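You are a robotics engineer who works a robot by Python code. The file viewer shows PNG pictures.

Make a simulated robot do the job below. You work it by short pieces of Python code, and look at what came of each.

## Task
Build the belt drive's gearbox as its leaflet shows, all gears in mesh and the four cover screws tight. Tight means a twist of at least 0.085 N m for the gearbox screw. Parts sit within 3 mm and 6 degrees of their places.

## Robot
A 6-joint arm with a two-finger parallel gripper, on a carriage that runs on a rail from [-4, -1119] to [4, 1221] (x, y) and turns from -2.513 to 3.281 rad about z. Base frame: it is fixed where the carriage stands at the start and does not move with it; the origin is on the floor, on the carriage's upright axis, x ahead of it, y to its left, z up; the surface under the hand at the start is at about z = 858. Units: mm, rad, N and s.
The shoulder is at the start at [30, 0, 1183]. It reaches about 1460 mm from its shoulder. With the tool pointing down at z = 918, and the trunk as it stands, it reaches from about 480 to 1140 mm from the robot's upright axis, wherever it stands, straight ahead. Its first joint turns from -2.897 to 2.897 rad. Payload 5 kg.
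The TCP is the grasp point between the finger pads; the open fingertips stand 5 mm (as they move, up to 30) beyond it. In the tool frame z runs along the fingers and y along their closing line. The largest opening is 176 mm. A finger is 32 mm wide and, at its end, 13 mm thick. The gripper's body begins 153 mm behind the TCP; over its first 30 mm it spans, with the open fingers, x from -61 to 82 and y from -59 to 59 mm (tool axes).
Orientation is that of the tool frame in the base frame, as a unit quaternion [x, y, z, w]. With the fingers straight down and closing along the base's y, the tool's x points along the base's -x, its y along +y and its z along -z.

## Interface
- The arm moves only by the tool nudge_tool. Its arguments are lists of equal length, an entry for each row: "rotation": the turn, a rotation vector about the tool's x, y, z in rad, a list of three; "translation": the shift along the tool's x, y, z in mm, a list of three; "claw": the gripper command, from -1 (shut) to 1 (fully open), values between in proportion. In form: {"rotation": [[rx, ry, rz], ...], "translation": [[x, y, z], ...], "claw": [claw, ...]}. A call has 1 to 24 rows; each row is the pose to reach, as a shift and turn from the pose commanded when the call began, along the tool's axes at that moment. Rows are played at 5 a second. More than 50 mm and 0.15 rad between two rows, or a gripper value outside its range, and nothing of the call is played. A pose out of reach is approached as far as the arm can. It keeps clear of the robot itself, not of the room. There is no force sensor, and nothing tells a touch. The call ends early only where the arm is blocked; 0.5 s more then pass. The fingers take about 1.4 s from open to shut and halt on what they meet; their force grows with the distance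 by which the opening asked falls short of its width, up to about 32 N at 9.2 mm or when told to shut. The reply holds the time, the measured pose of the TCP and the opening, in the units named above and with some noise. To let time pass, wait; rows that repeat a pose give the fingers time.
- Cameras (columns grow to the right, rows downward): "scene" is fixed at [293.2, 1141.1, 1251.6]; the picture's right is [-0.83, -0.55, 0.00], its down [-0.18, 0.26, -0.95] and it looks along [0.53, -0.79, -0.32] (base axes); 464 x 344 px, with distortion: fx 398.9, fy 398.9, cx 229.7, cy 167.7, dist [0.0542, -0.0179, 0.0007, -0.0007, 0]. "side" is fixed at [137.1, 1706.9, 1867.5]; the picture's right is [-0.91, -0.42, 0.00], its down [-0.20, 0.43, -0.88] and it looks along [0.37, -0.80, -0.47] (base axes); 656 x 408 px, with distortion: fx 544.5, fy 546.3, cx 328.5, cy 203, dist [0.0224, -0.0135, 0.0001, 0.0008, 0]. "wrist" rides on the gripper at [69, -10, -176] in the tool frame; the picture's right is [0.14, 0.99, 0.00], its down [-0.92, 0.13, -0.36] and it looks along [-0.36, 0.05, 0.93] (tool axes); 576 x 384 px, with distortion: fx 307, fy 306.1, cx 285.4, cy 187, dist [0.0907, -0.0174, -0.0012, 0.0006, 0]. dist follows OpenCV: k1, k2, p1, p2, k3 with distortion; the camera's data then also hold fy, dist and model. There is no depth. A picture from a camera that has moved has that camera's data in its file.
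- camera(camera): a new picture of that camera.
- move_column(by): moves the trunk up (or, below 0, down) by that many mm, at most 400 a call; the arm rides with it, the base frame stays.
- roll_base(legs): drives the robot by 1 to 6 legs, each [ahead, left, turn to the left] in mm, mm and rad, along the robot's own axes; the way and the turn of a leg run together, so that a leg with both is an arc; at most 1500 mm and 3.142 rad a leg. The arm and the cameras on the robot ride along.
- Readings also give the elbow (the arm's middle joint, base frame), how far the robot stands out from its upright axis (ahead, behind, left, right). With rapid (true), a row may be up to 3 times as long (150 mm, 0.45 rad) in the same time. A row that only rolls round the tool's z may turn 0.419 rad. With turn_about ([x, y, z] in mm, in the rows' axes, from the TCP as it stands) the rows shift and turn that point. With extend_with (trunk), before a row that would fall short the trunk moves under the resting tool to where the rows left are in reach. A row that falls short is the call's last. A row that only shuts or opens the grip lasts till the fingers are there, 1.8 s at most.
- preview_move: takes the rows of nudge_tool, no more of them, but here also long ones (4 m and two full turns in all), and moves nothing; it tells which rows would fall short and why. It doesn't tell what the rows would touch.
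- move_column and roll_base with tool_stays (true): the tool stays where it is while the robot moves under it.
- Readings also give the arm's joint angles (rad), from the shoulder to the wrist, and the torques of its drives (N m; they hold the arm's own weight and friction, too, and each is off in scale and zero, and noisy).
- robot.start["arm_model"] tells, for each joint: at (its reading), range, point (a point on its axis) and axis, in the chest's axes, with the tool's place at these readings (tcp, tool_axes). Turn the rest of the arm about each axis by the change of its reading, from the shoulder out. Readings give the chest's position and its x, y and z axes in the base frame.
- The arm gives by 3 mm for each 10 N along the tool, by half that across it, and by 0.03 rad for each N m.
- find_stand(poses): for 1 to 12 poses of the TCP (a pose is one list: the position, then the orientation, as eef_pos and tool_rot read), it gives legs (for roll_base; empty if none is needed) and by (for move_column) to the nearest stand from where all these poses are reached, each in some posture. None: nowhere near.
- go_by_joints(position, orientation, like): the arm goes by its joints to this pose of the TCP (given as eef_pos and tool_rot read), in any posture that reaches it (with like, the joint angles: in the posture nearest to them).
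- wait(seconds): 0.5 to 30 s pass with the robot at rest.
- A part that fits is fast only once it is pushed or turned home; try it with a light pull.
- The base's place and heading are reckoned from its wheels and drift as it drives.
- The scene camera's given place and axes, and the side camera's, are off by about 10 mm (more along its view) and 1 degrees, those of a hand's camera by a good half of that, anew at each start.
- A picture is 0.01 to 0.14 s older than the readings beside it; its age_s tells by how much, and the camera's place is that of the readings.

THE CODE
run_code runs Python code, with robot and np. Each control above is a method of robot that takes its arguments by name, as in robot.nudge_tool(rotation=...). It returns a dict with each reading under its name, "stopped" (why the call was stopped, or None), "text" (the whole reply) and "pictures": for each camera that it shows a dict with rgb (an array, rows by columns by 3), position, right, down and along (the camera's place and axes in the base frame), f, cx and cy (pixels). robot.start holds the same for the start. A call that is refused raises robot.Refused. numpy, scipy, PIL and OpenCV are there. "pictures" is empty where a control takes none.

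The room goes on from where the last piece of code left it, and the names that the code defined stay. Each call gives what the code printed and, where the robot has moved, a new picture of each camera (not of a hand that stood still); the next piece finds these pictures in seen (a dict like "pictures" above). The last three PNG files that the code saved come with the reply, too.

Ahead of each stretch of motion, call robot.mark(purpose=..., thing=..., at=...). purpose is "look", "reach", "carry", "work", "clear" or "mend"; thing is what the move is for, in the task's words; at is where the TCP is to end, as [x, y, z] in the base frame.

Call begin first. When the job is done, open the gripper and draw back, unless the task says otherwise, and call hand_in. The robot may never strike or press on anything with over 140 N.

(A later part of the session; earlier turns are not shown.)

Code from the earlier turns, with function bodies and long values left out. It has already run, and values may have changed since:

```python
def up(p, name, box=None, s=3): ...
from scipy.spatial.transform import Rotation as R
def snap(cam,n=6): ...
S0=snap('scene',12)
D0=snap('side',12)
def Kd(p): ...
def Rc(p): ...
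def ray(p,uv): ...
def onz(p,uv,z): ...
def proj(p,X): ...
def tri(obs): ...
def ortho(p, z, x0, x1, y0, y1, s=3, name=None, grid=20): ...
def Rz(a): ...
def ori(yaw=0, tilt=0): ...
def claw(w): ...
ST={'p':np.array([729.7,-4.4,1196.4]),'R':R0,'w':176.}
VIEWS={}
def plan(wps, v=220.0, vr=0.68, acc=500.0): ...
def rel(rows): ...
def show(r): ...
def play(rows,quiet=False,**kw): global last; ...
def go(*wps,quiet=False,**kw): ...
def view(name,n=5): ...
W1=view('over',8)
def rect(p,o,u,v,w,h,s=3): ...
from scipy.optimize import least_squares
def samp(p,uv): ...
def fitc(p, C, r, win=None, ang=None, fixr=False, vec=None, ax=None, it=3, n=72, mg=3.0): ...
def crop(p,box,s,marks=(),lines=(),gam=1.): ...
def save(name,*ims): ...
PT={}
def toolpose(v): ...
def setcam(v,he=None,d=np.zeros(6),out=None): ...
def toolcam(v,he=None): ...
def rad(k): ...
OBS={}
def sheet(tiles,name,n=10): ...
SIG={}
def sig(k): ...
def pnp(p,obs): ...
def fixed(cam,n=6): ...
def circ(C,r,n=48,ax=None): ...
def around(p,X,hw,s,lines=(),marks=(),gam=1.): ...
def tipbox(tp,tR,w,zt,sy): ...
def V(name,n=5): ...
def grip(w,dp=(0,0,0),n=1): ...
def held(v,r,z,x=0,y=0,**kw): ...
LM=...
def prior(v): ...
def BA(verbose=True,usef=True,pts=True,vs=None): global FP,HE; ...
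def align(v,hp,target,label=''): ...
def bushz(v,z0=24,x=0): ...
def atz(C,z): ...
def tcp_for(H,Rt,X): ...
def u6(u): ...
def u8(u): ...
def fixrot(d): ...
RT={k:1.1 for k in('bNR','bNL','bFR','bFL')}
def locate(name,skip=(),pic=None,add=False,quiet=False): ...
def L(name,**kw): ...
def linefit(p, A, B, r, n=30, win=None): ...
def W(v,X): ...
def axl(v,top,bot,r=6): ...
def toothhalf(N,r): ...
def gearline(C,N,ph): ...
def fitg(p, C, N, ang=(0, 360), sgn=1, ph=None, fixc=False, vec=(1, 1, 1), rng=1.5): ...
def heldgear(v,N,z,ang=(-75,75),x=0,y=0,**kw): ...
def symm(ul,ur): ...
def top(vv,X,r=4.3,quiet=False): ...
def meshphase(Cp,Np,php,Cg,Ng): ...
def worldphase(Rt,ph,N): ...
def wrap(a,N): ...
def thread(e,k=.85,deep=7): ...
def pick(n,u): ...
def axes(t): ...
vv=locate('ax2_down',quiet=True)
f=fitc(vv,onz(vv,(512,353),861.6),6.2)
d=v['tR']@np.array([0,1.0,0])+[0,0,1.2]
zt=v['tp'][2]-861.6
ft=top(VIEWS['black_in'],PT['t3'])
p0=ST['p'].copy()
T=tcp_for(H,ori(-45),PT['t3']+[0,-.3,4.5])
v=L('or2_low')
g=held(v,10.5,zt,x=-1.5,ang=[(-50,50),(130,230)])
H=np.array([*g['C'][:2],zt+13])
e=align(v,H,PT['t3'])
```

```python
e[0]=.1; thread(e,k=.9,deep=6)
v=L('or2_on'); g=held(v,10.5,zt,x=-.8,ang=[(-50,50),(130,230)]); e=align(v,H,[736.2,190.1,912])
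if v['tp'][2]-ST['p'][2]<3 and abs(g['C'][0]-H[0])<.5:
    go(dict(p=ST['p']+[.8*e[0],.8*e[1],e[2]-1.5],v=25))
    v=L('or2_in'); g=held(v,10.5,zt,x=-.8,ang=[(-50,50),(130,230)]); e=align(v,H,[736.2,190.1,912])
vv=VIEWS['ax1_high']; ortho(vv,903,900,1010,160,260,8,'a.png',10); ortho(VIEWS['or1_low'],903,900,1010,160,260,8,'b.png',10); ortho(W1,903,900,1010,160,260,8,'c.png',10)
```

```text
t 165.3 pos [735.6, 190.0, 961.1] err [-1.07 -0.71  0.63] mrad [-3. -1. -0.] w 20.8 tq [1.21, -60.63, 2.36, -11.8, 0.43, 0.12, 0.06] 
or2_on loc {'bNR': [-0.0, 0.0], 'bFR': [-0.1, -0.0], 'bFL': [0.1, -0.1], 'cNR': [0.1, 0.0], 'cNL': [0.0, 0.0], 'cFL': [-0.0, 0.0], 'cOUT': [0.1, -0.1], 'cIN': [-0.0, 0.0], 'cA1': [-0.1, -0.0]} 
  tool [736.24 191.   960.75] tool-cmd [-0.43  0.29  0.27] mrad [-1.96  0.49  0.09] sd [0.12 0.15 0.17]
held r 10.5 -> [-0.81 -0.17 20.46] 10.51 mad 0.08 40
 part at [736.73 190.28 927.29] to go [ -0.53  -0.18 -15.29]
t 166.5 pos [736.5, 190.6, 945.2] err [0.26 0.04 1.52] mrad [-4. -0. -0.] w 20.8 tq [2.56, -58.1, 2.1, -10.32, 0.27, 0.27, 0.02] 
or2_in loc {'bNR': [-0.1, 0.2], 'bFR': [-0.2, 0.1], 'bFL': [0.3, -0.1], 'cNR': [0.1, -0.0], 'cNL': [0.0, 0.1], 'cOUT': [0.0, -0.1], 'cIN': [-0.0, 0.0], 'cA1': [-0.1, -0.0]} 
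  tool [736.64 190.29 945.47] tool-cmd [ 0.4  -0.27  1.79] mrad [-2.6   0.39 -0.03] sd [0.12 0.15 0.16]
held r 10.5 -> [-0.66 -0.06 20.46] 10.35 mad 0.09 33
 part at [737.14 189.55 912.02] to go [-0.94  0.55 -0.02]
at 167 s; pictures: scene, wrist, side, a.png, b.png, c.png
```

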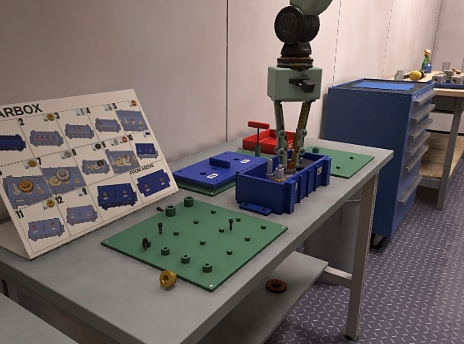

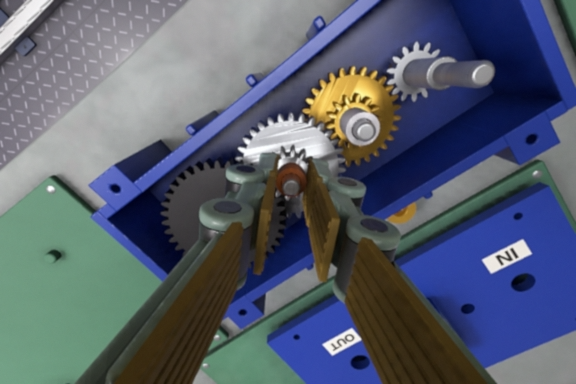

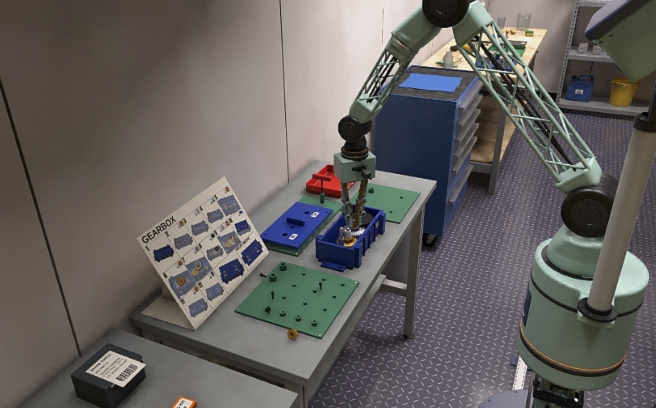

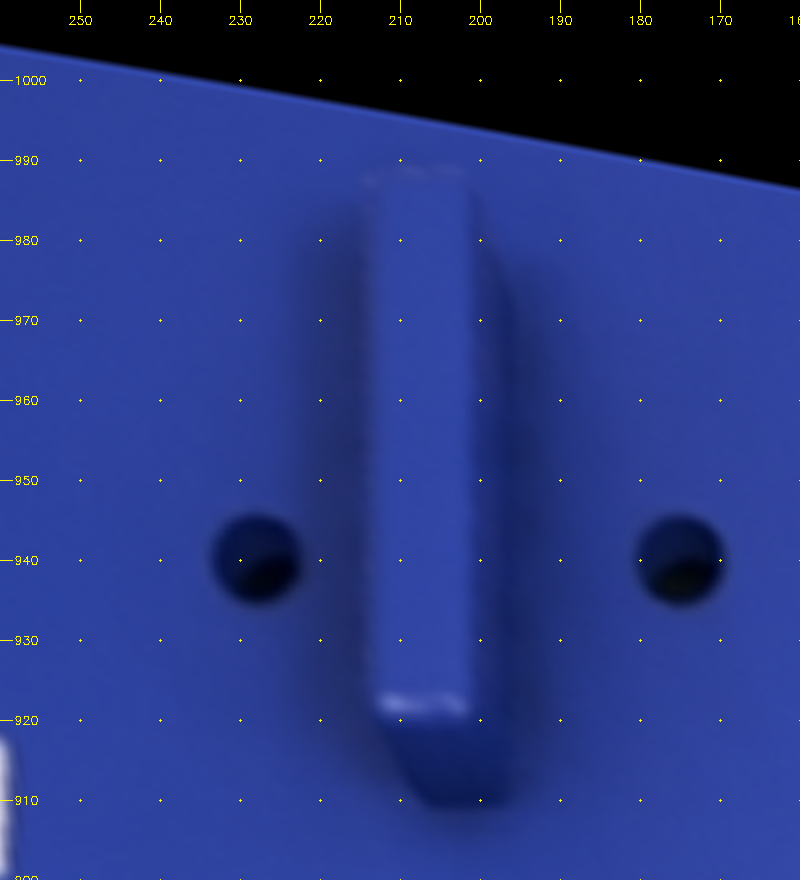

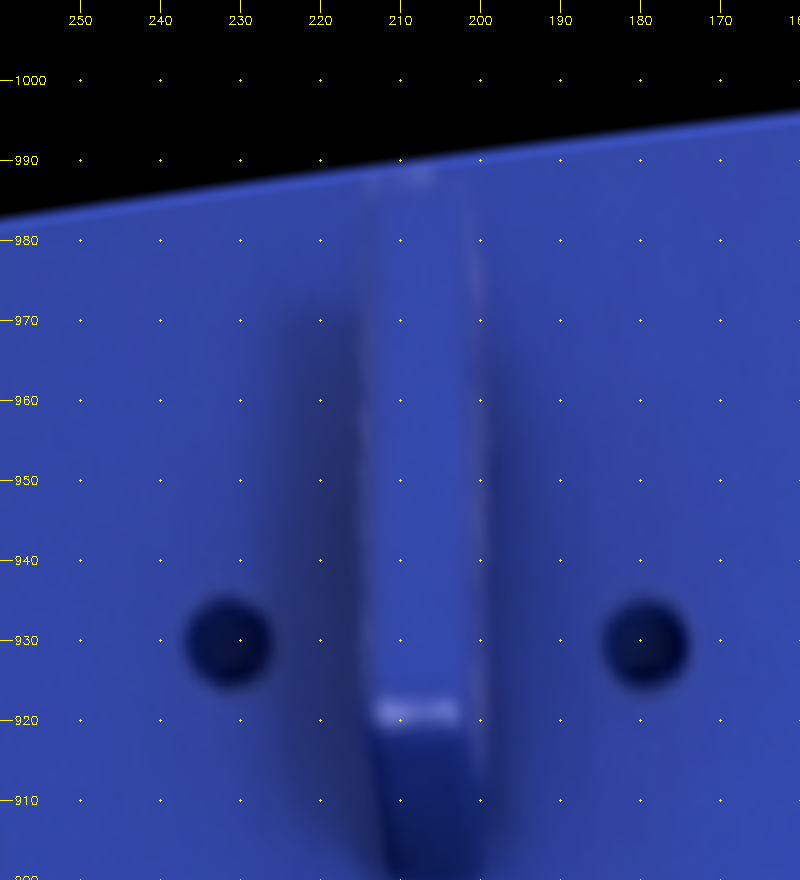

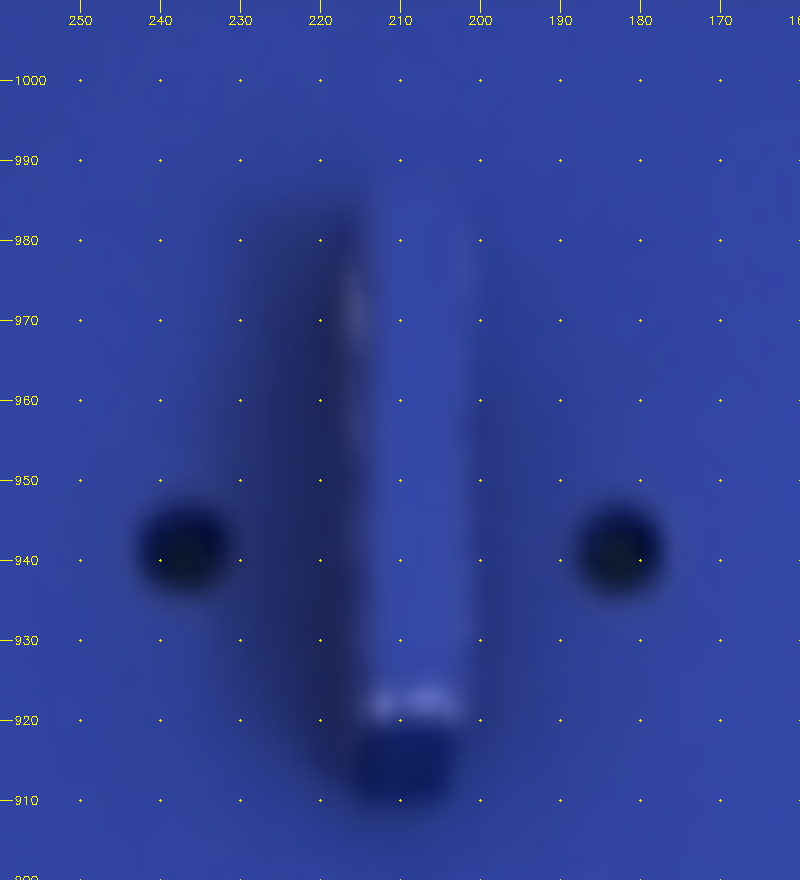

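```python
good=[n for n,vv in VIEWS.items() if len(vv.get('ob',OBS.get(n,{})))>=5]
print(len(good),good)
cand=dict(f1=([761.2,49.1,859.5],4.6),f2=([711.2,49.2,859.5],4.6),f3=([711.5,368,860],4.6),f4=([761.5,368,860],4.6),
 k1=([876.4,448.2,876.5],6.3),k2=([876.3,513.2,876.5],6.3),k3=([805.7,-49.5,876.5],6.3),
 m1a=([635.3,417.9,857],3.6),m1b=([896.5,417,857],3.6),m2a=([634.2,0.4,857],3.6),m2b=([856,-1,857],3.6),m3a=([879,349,857],3.6),m3b=([877,-37,857],3.6),
 p1=([667.8,448.4,862],5),p2=([732.8,448.2,862],5),p3=([802.8,448,862],5),p4=([679.5,-49,862],5))
NEW={}
for k,(C,r) in cand.items():
    C=np.array(C,float)
    for rnd in range(2):
        obs=[];rs=[]
        for n in good:
            vv=VIEWS[n]
            if (C-vv['position'])@vv['along']<50: continue
            uv=proj(vv,circ(C,r+2,8))
            if uv.min()<1 or uv[:,0].max()>574 or uv[:,1].max()>382: continue
            f=fitc(vv,C,r,mg=1.5,it=4); mm=np.linalg.norm(C-vv['position'])/307
            if f and abs(f['r']-r)<1.1 and f['mad']<.2*mm and f['n']>55 and np.linalg.norm(f['C']-C)<2.5: obs.append((vv,f['uv'])); rs.append(f['r'])
        if len(obs)<3: break
        s_=least_squares(lambda x:np.r_[np.concatenate([proj(p,x)[0]-u for p,u in obs])/.25,(x[2]-cand[k][0][2])/1.5],C,loss='cauchy'); C=s_.x; r=np.median(rs)
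    if len(obs)>=3:
        er=np.array([np.linalg.norm(proj(p,C)[0]-u) for p,u in obs]); print(k,C,round(r,2),np.std(rs).round(2),len(obs),'med px',np.median(er).round(2)); NEW[k]=(C,r,np.median(er))
    else: print(k,'few',len(obs))
```

```text
39 ['start', 'over', 'A_hover', 'h4_high', 'h4_low', 'h4_in', 'h4_in2', 'h4_pull', 'h4_in3', 'h4_pull2', 'h3_low', 'h1_in', 'ax1_high', 'ax1_low', 'ax1_in', 'in_down', 'in_low', 'in_in', 'or1_down', 'or1_held', 'or1_low', 'or1_on', 'brass_low', 'brass_on', 'brass_mesh', 'brass_in', 'steel_low', 'steel_on', 'steel_mesh', 'steel_in', 'white_low', 'white_low2', 'white_up', 'white_low3', 'white_on', 'white_in', 'or2_low', 'or2_on', 'or2_in']
f1 [760.82  49.86 859.8 ] 4.87 0.11 8 med px 0.1
f2 [710.78  50.03 860.69] 4.94 0.08 8 med px 0.12
f3 [712.09 367.36 857.7 ] 4.78 0.57 4 med px 0.6
f4 [763.4  367.3  857.48] 4.67 0.48 4 med px 0.73
k1 [876.93 448.22 875.35] 6.36 0.25 10 med px 0.2
k2 [877.53 513.23 875.51] 6.19 0.27 3 med px 0.17
k3 few 0
m1a few 0
m1b few 2
m2a [634.23   0.49 855.51] 2.82 0.16 15 med px 0.15
m2b few 1
m3a [880.28 349.21 856.33] 3.47 0.47 9 med px 1.0
m3b few 2
p1 [667.05 449.22 862.11] 4.41 0.24 6 med px 0.21
p2 [731.96 449.03 861.9 ] 4.55 0.24 7 med px 0.08
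p3 [801.95 448.5  862.01] 4.82 0.26 15 med px 0.18
p4 few 1
at 167 s; pictures: none, as the robot has not moved
```

```python
for k in('f1','f2','k1','k2','m2a','p1','p2','p3'): PT[k]=NEW[k][0]; LM[k]=NEW[k][1]; SIG[k]=.35; RT[k]=.8
robot.mark(purpose='clear',thing='second orange spacer',at=[736,190,1000])
grip(30,(-.7,.4,1.2))
robot.mark(purpose='reach',thing='cover',at=[956,208,915])
p0=ST['p'].copy(); T=np.array([956.1,208.0,915.])
go(dict(p=p0+[0,0,22],v=80,r=0),dict(p=[p0[0],p0[1],1008],r=20),dict(p=[T[0],T[1],985],R=ori(-.18),w=32,r=35),dict(p=T+[0,0,14],v=110,r=0),dict(p=T,v=35))
v=L('cover_down',pic='a.png'); save('b.png',crop(v,(220,110,370,260),6,lines=[(proj(v,[[921,200.8,903],[991,200.8,903],[991,214.8,903],[921,214.8,903],[921,200.8,903]]),(255,0,0))],gam=.7))
```

```text
t 167.3 pos [736.3, 189.0, 946.0] err [ 0.76 -1.96  1.12] mrad [-3. -3. -0.] w 30.1 tq [1.46, -59.75, 1.99, -11.58, 0.27, 0.28, 0.05] 
t 170.6 pos [956.2, 206.7, 915.5] err [ 0.1 -1.3  0.5] mrad [2. 2. 3.] w 32.2 tq [1.15, -77.8, 2.09, -15.25, 0.2, 0.19, 0.04] 
cover_down loc {'cNR': [0.1, -0.0], 'cNL': [-0.0, -0.0], 'cFR': [-0.1, -0.0], 'cOUT': [-0.0, 0.0], 'cIN': [0.1, 0.1]} 
  tool [955.39 207.13 915.53] tool-cmd [-0.71 -0.87  0.53] mrad [1.5  1.84 1.8 ] sd [0.07 0.1  0.1 ]
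at 171 s; pictures: scene, wrist, side, a.png, b.png
```

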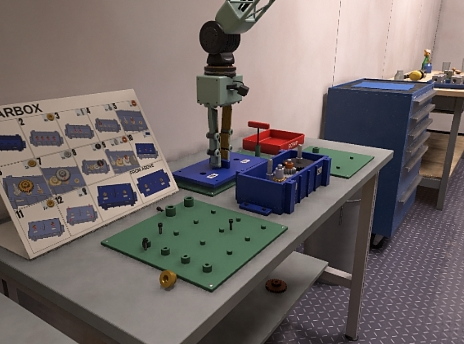

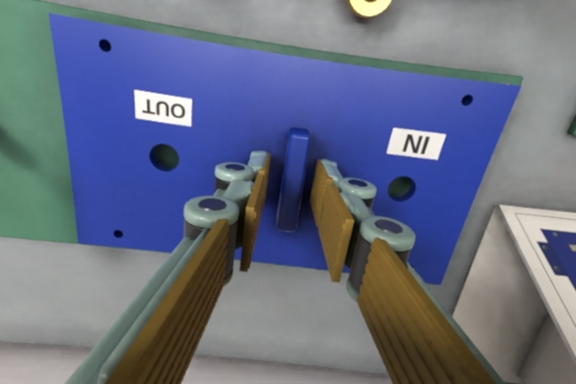

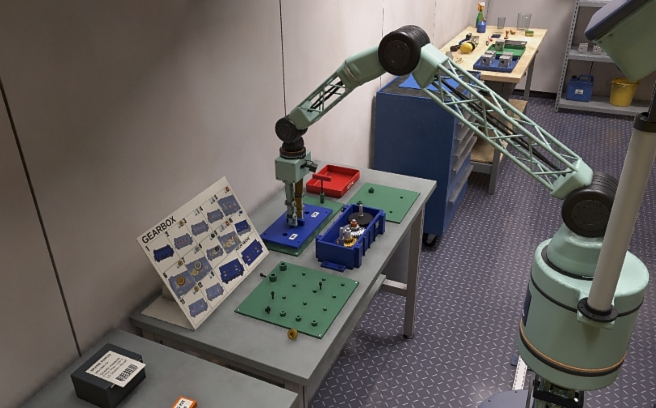

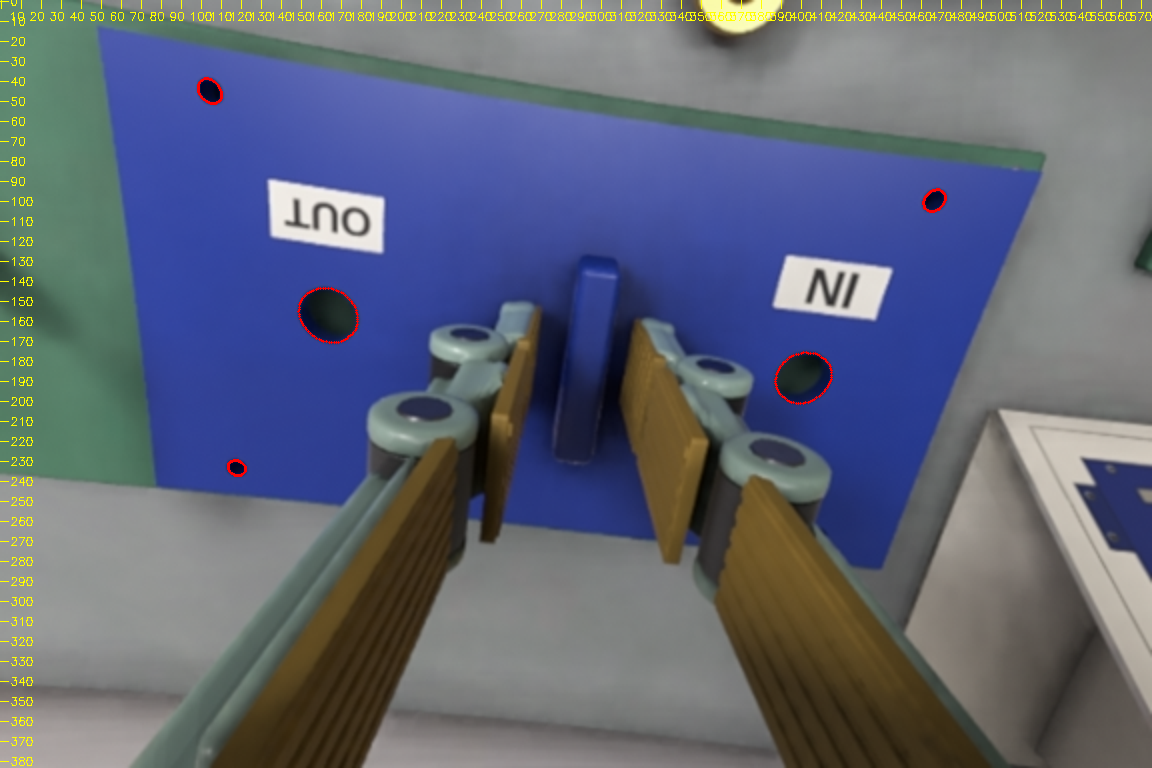

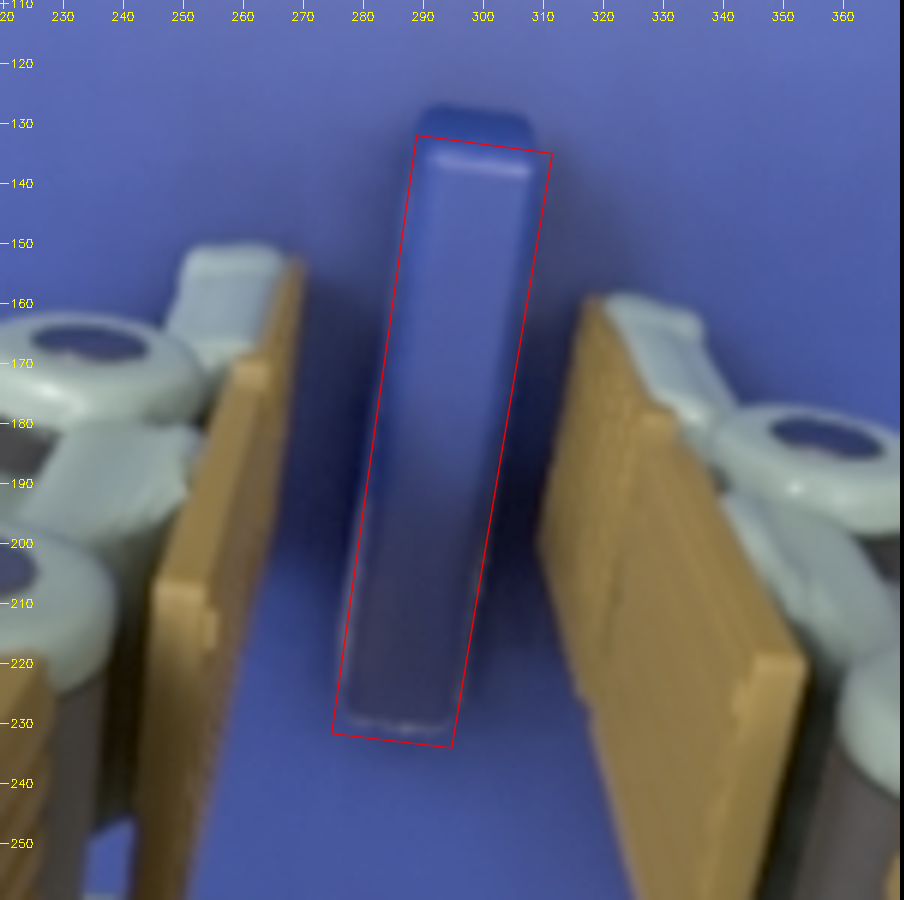

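```python
CK=['cNR','cNL','cFR','cFL','cOUT','cIN','cA1','cA2']; CR={k:LM[k] for k in CK}
c0=np.mean([PT[k] for k in CK[:4]],0); CM={k:Rz(np.radians(.18)).apply(PT[k]-c0) for k in CK}; print(c0,CM)
play([(ST['p']+[.6,.6,0],ST['R'],22),(ST['p']+[.6,.6,0],ST['R'],0),(ST['p']+[.6,.6,0],ST['R'],0)])
v=L('cover_held')
def coverpose(v,t,Rm,skip=(),quiet=False):
    # pose of the cover in the frame of camera v (tool camera or world camera)
    t=np.array(t,float)
    for rnd in range(3):
        ob={}
        for k in CK:
            if k in skip: continue
            X=t+Rm@CM[k]; uv=proj(v,circ(X,CR[k]+1,8))
            if uv.min()<1 or uv[:,0].max()>574 or uv[:,1].max()>382: continue
            f=fitc(v,X,CR[k]+.2,ax=(Rm[:,0],Rm[:,1]),mg=2,it=4,win=2.2 if rnd==0 else None); mm=np.linalg.norm(X-v['position'])/307
            if f and abs(f['r']-CR[k]-.2)<.7 and f['mad']<.2*mm and f['n']>50: ob[k]=f['uv']
        def fn(x):
            Q=R.from_rotvec(x[3:]/1000).as_matrix()@Rm
            return np.r_[(proj(v,[t+x[:3]+Q@CM[k] for k in ob])-np.array(list(ob.values()))).ravel()/.15,x[:3]/4,x[3:]/25]
        s=least_squares(fn,np.zeros(6),loss='soft_l1'); t=t+s.x[:3]; Rm=R.from_rotvec(s.x[3:]/1000).as_matrix()@Rm
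    if not quiet: print('cover',{k:(proj(v,t+Rm@CM[k])[0]-u).round(1).tolist() for k,u in ob.items()},'sd',np.sqrt(np.diag(np.linalg.inv(s.jac.T@s.jac))))
    return t,Rm
ct=v['tR'].T@(c0-v['tp']); cR=v['tR'].T@Rz(np.radians(-.18)).as_matrix(); print(ct)
for k in CK: LM.pop(k)
robot.mark(purpose='carry',thing='cover onto the housing',at=[736.3,218.6,974])
go(dict(p=ST['p']+[0,0,25],v=60,r=0),dict(p=ST['p']+[-10,0,110],v=130))
v=L('cover_up',pic='a.png'); ct2,cR2=coverpose(toolcam(v),ct,cR); print(ct2,R.from_matrix(cR2@cR.T).as_rotvec()*1000, 'world tilt',R.from_matrix(v['tR']@cR2).as_rotvec()*1000)
s=fixed('scene'); save('b.png',around(s,W(v,[0,0,35]),(55,30),11,gam=.6))
```

```text
[956.04 198.16 878.18] {'cNR': array([ -65.96, -114.83,   -0.01]), 'cNL': array([-65.98, 114.89,   0.01]), 'cFR': array([  66.04, -115.01,   -0.01]), 'cFL': array([ 65.91, 114.96,   0.01]), 'cOUT': array([  0.03, -81.19,  -0.  ]), 'cIN': array([ 0.02, 91.27, -0.01]), 'cA1': array([ 0.01, 38.72, -0.01]), 'cA2': array([ -0.  , -18.65,   0.01])}
t 171.8 pos [956.1, 206.8, 914.9] err [-0.6 -1.8 -0.1] mrad [2. 2. 3.] w 13.8 tq [2.28, -77.63, 2.21, -16.12, 0.31, 0.43, -0.07] 
cover_held loc {'cNR': [0.1, -0.1], 'cNL': [-0.1, -0.0], 'cFR': [-0.1, -0.0], 'cFL': [-0.0, -0.0], 'cOUT': [-0.0, 0.1], 'cIN': [0.1, 0.1]} 
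  tool [956.09 208.16 916.26] tool-cmd [-0.61 -0.44  1.26] mrad [1.67 1.13 1.  ] sd [0.07 0.1  0.09]
[ -0.02 -10.06  38.07]
t 173.6 pos [947.0, 207.2, 1024.9] err [ 0.3 -1.4 -0.1] mrad [4. 2. 3.] w 13.8 tq [2.0, -85.27, 2.85, -22.04, 0.38, 0.21, -0.09] 
cover_up loc {'bushC': [-0.0, -0.2], 'k1': [0.2, 0.1]} 
  tool [ 946.39  207.4  1025.88] tool-cmd [-0.31 -1.2   0.88] mrad [4.52 2.11 2.47] sd [0.31 0.38 0.5 ]
cover {'cNR': [0.0, -0.0], 'cNL': [0.0, 0.0], 'cFR': [-0.0, -0.0], 'cFL': [0.0, -0.0], 'cOUT': [-0.0, 0.1], 'cIN': [-0.1, -0.1]} sd [0.05 0.09 0.08 1.43 1.37 0.47]
[-0.02 -9.91 38.41] [-13.29  -1.77  -1.53] world tilt [16.14 -0.79 -0.17]
at 174 s; pictures: scene, wrist, side, a.png, b.png
```

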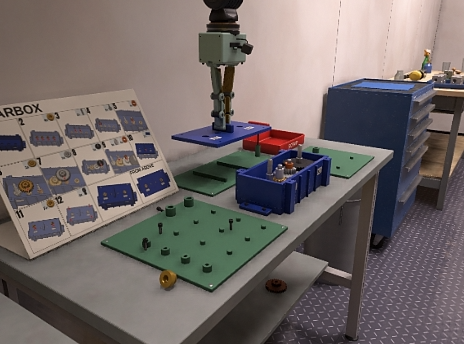

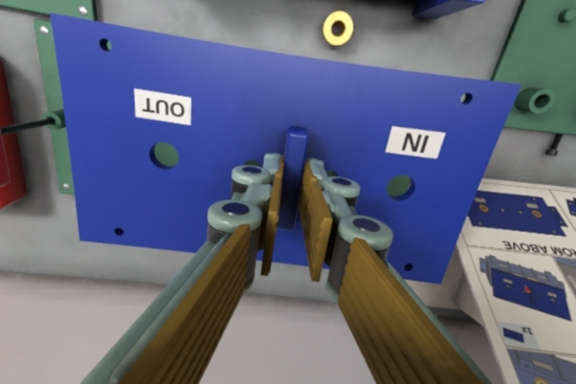

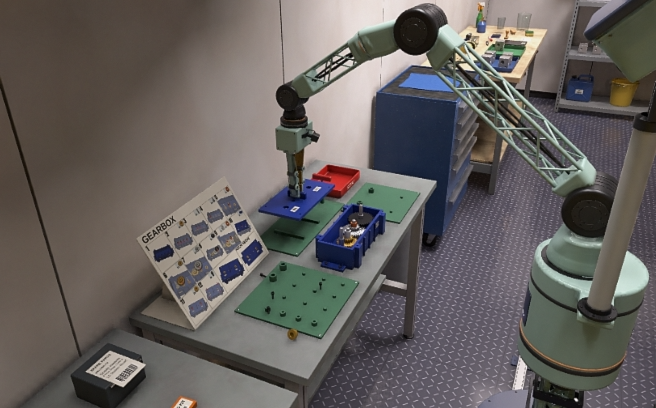

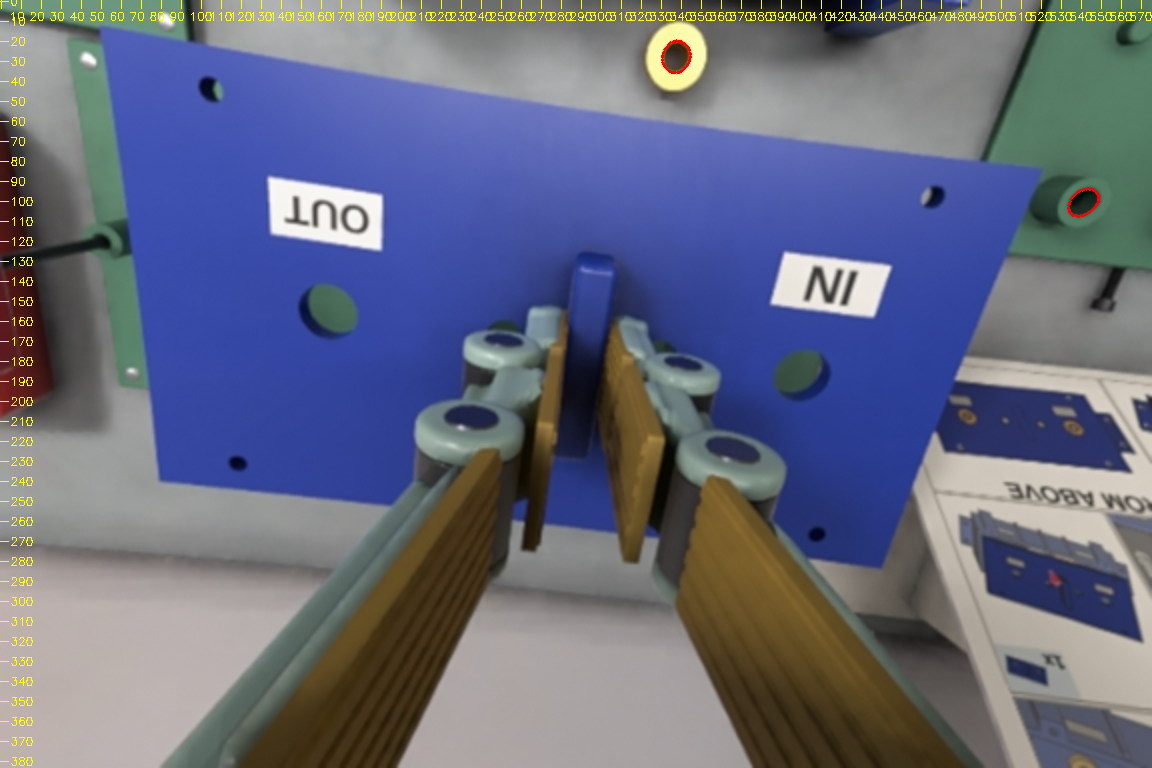

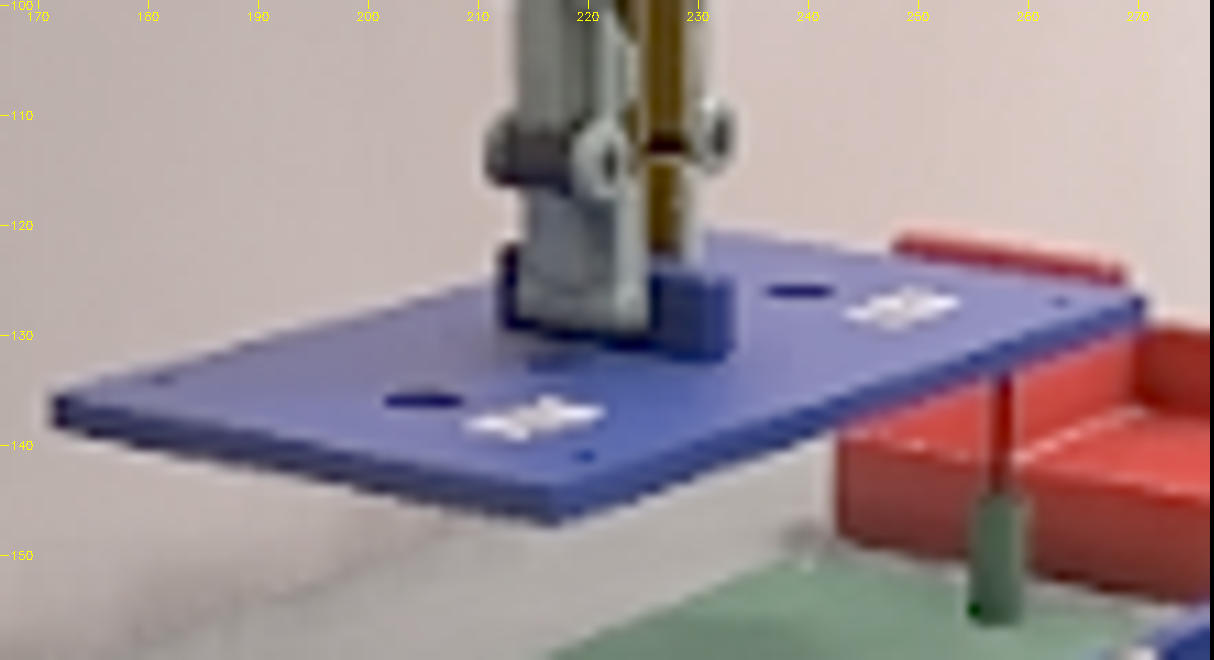

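```python
vv=VIEWS['or2_in']; ft=top(vv,PT['t2']); top(VIEWS['or2_on'],PT['t2']); top(vv,[736.5,300.3,963.3],4.); top(VIEWS['white_in'],[736.5,300.3,963.3],4.); top(VIEWS['white_low3'],[736.1,127.6,963.3],4.); top(VIEWS['white_in'],[736.1,127.6,963.3],4.)
CC=np.array([736.2,208.78,934.4]); RCW=Rz(np.radians(-.18))
ct,cR=ct2,cR2
Rt=R.from_matrix(RCW.as_matrix()@cR.T); Rcmd=R.from_rotvec([-.002,-.001,-.001])*Rt
T=CC+[0,0,968-926.4]-Rt.apply(ct)+[0.3,.8,-.5]; print(T)
go(dict(p=[T[0],T[1],1030],R=Rcmd,v=150,r=10),dict(p=T,v=40),acc=300)
v=L('cover_high',pic='a.png'); ct,cR=coverpose(toolcam(v),ct,cR)
def covererr(v):
    c=W(v,ct); r=R.from_matrix(v['tR']@cR@RCW.inv().as_matrix()).as_rotvec(); e=CC-c; print('cover at',c,'to go',e,'rot err mrad',r*1000); return e,r
e,r=covererr(v)
```

```text
top [735.3  247.11 933.9 ] 4.57 0.06
top [735.18 247.13 933.9 ] 4.6 0.05
top [736.66 299.92 963.3 ] 4.92 0.16
top [736.29 300.01 963.3 ] 4.38 0.06
top [735.73 127.4  963.3 ] 4.99 0.08
top [734.88 125.88 963.3 ] 3.52 0.18
[ 736.63  219.94 1013.79]
t 176.3 pos [737.6, 219.2, 1015.2] err [ 0.97 -0.74  1.41] mrad [ 2. -2.  5.] w 13.8 tq [1.41, -65.97, 2.13, -16.75, 0.05, 0.4, 0.02] 
cover_high loc {'k1': [-0.3, -0.1], 'k2': [-0.2, 0.3], 'p1': [0.3, -0.1], 'p2': [0.1, -0.2]} 
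  tool [ 737.36  219.92 1015.27] tool-cmd [ 0.73 -0.02  1.48] mrad [3.1  0.37 4.04] sd [0.34 0.39 0.46]
cover {'cNR': [0.0, -0.0], 'cNL': [0.0, 0.0], 'cFR': [-0.0, -0.0], 'cFL': [0.0, 0.0], 'cOUT': [0.0, 0.1], 'cIN': [-0.0, -0.0]} sd [0.05 0.08 0.08 1.43 1.34 0.47]
cover at [737.27 209.6  977.01] to go [ -1.07  -0.82 -42.61] rot err mrad [ 1.43 -0.01  3.  ]
at 176 s; pictures: scene, wrist, side, a.png
```

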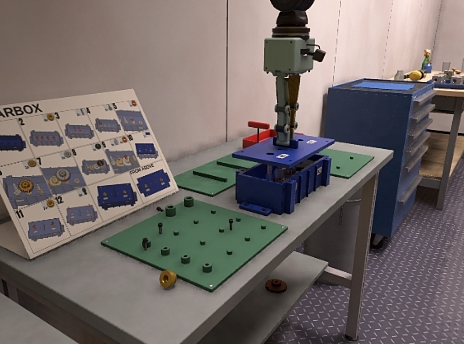

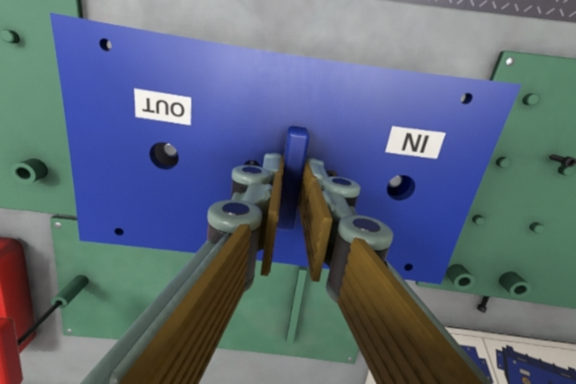

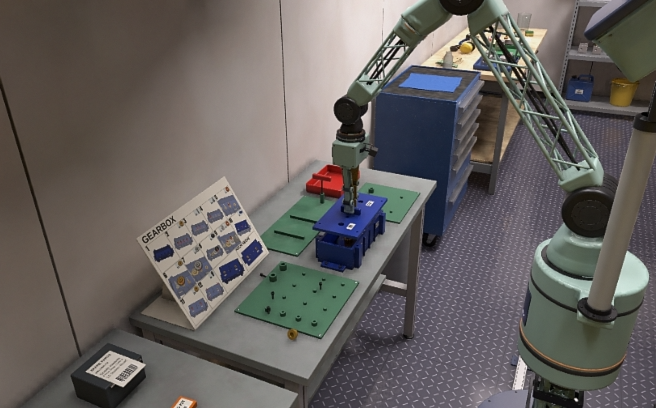

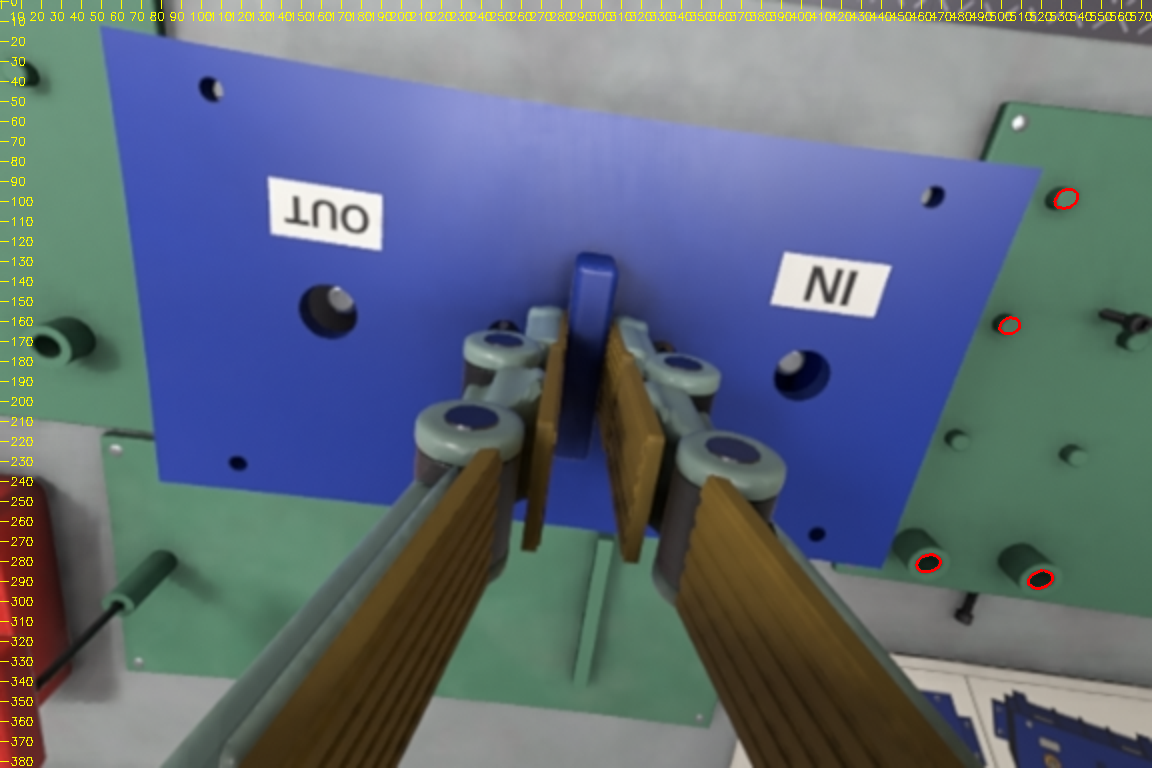

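```python
q=R.from_rotvec([0,0,-.002])*ST['R']
go(dict(p=ST['p']+[e[0]-.2,e[1]-.2,-4],R=q,v=15,r=0),dict(p=ST['p']+[e[0]-.2,e[1]-.2,e[2]+11],v=35))
PT['k3']=np.array([805.7,-49.5,875.4]); 
obs=[]
for n in('brass_down','brass_held','or1_low','over','start','black_down','cover_high'):
    vv=VIEWS[n]; f=fitc(vv,PT['k3'],6.3,win=3,it=5)
    if f: print(n,f['C'],round(f['r'],2),round(f['mad'],2))
v=L('cover_low',pic='a.png'); ct,cR=coverpose(toolcam(v),ct,cR,skip=['cIN','cOUT']); e,r=covererr(v)
top(v,[736.4,300,963.3],4.); top(v,[735.8,127.4,963.3],4.)
```

```text
t 177.9 pos [736.7, 219.8, 981.8] err [ 1.34  0.88 -0.37] mrad [-2. -2. -3.] w 13.8 tq [1.96, -66.83, 2.31, -14.83, 0.15, 0.28, 0.06] 
brass_down [807.42 -48.95 875.4 ] 8.88 0.53
brass_held [807.86 -48.59 875.4 ] 8.82 0.59
or1_low [807.09 -48.01 875.4 ] 8.64 0.28
over [807.71 -47.8  875.4 ] 8.75 0.36
start [807.18 -49.42 875.4 ] 8.94 0.36
black_down [805.92 -49.23 875.4 ] 6.41 0.96
cover_high [807.89 -47.99 875.4 ] 8.76 0.39
cover_low loc {'k1': [-0.1, -0.1], 'k2': [0.0, 0.4], 'p1': [0.3, -0.0], 'p2': [0.1, -0.1], 'p3': [-0.4, -0.0]} 
  tool [736.55 219.73 982.13] tool-cmd [ 1.2   0.82 -0.04] mrad [-1.11 -1.28 -3.2 ] sd [0.31 0.37 0.43]
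cover {'cNR': [0.0, 0.0], 'cNL': [0.0, -0.0], 'cFR': [0.0, 0.0], 'cFL': [-0.0, 0.0]} sd [0.06 0.11 0.08 1.59 1.36 0.49]
cover at [736.45 209.26 944.02] to go [-0.25 -0.48 -9.62] rot err mrad [-2.67  0.25 -6.06]
top [736.38 301.   963.3 ] 4.42 0.08
top [735.61 127.78 963.3 ] 4.65 0.05
at 178 s; pictures: scene, wrist, side, a.png
```

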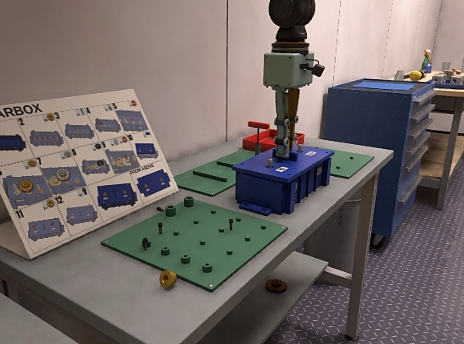

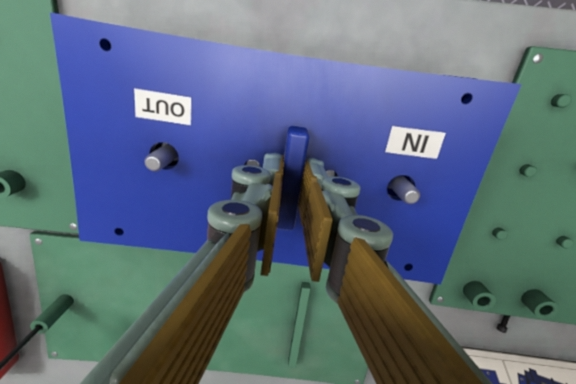

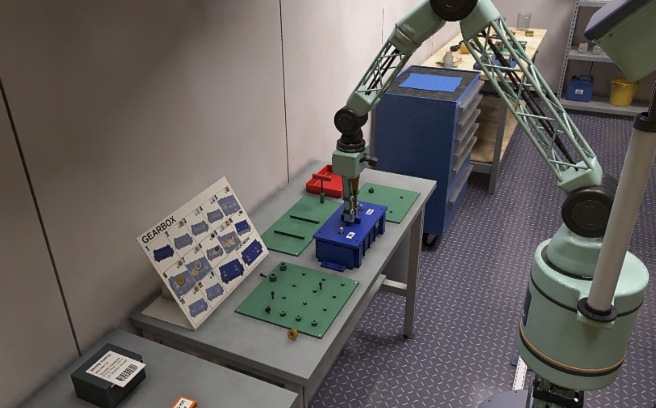

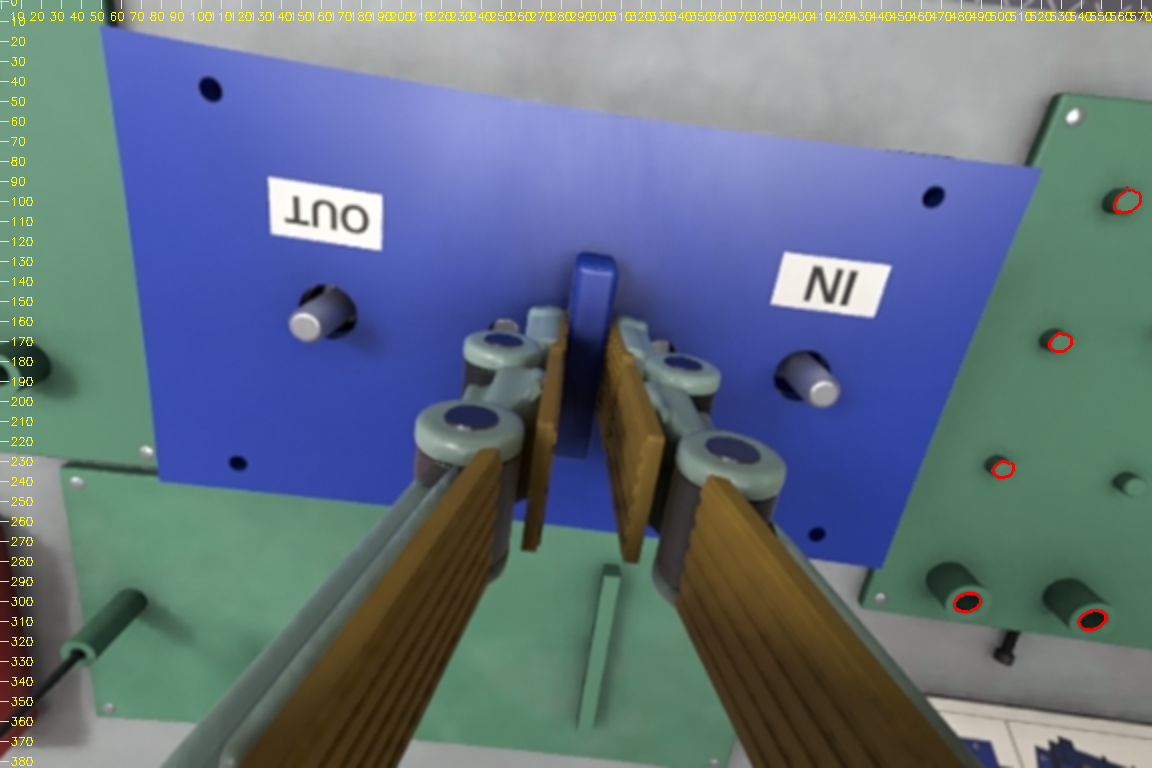

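```python
q=R.from_rotvec([0.001,0,.003])*ST['R']
go(dict(p=ST['p']+[-.5,-.2,-1],R=q,v=6,r=0),dict(p=ST['p']+[-.5,-.2,e[2]-.8],v=12))
v=L('cover_on',pic='a.png'); ct,cR=coverpose(toolcam(v),ct,cR,skip=['cIN','cOUT']); e,r=covererr(v)
top(v,[736.4,300,963.3],4.); top(v,[735.8,127.4,963.3],4.)
s=fixed('scene'); save('b.png',around(s,[736,215,915],(60,40),10,gam=.55))
```

```text
t 179.0 pos [735.8, 218.9, 974.9] err [0.94 0.18 3.15] mrad [-3. -2. -4.] w 13.8 tq [2.38, -60.45, 2.3, -12.2, 0.02, 0.2, 0.0] 
cover_on loc {'k1': [0.1, -0.1], 'k2': [-0.0, 0.4], 'p2': [-0.0, -0.0], 'p3': [-0.0, -0.1]} 
  tool [735.05 218.47 975.03] tool-cmd [ 0.19 -0.25  3.28] mrad [-2.04 -1.86 -3.89] sd [0.35 0.41 0.46]
cover {'cNR': [-0.0, -0.0], 'cNL': [-0.1, -0.1], 'cFR': [0.0, -0.1], 'cFL': [-0.0, 0.1], 'cA1': [0.6, 0.3]} sd [0.06 0.12 0.1  1.83 1.54 0.56]
cover at [734.97 207.96 936.81] to go [ 1.23  0.82 -2.41] rot err mrad [ 0.82 -0.08 -3.35]
top [736.54 300.56 963.3 ] 4.47 0.05
top [735.74 127.43 963.3 ] 4.67 0.07
at 179 s; pictures: scene, wrist, side, a.png, b.png
```

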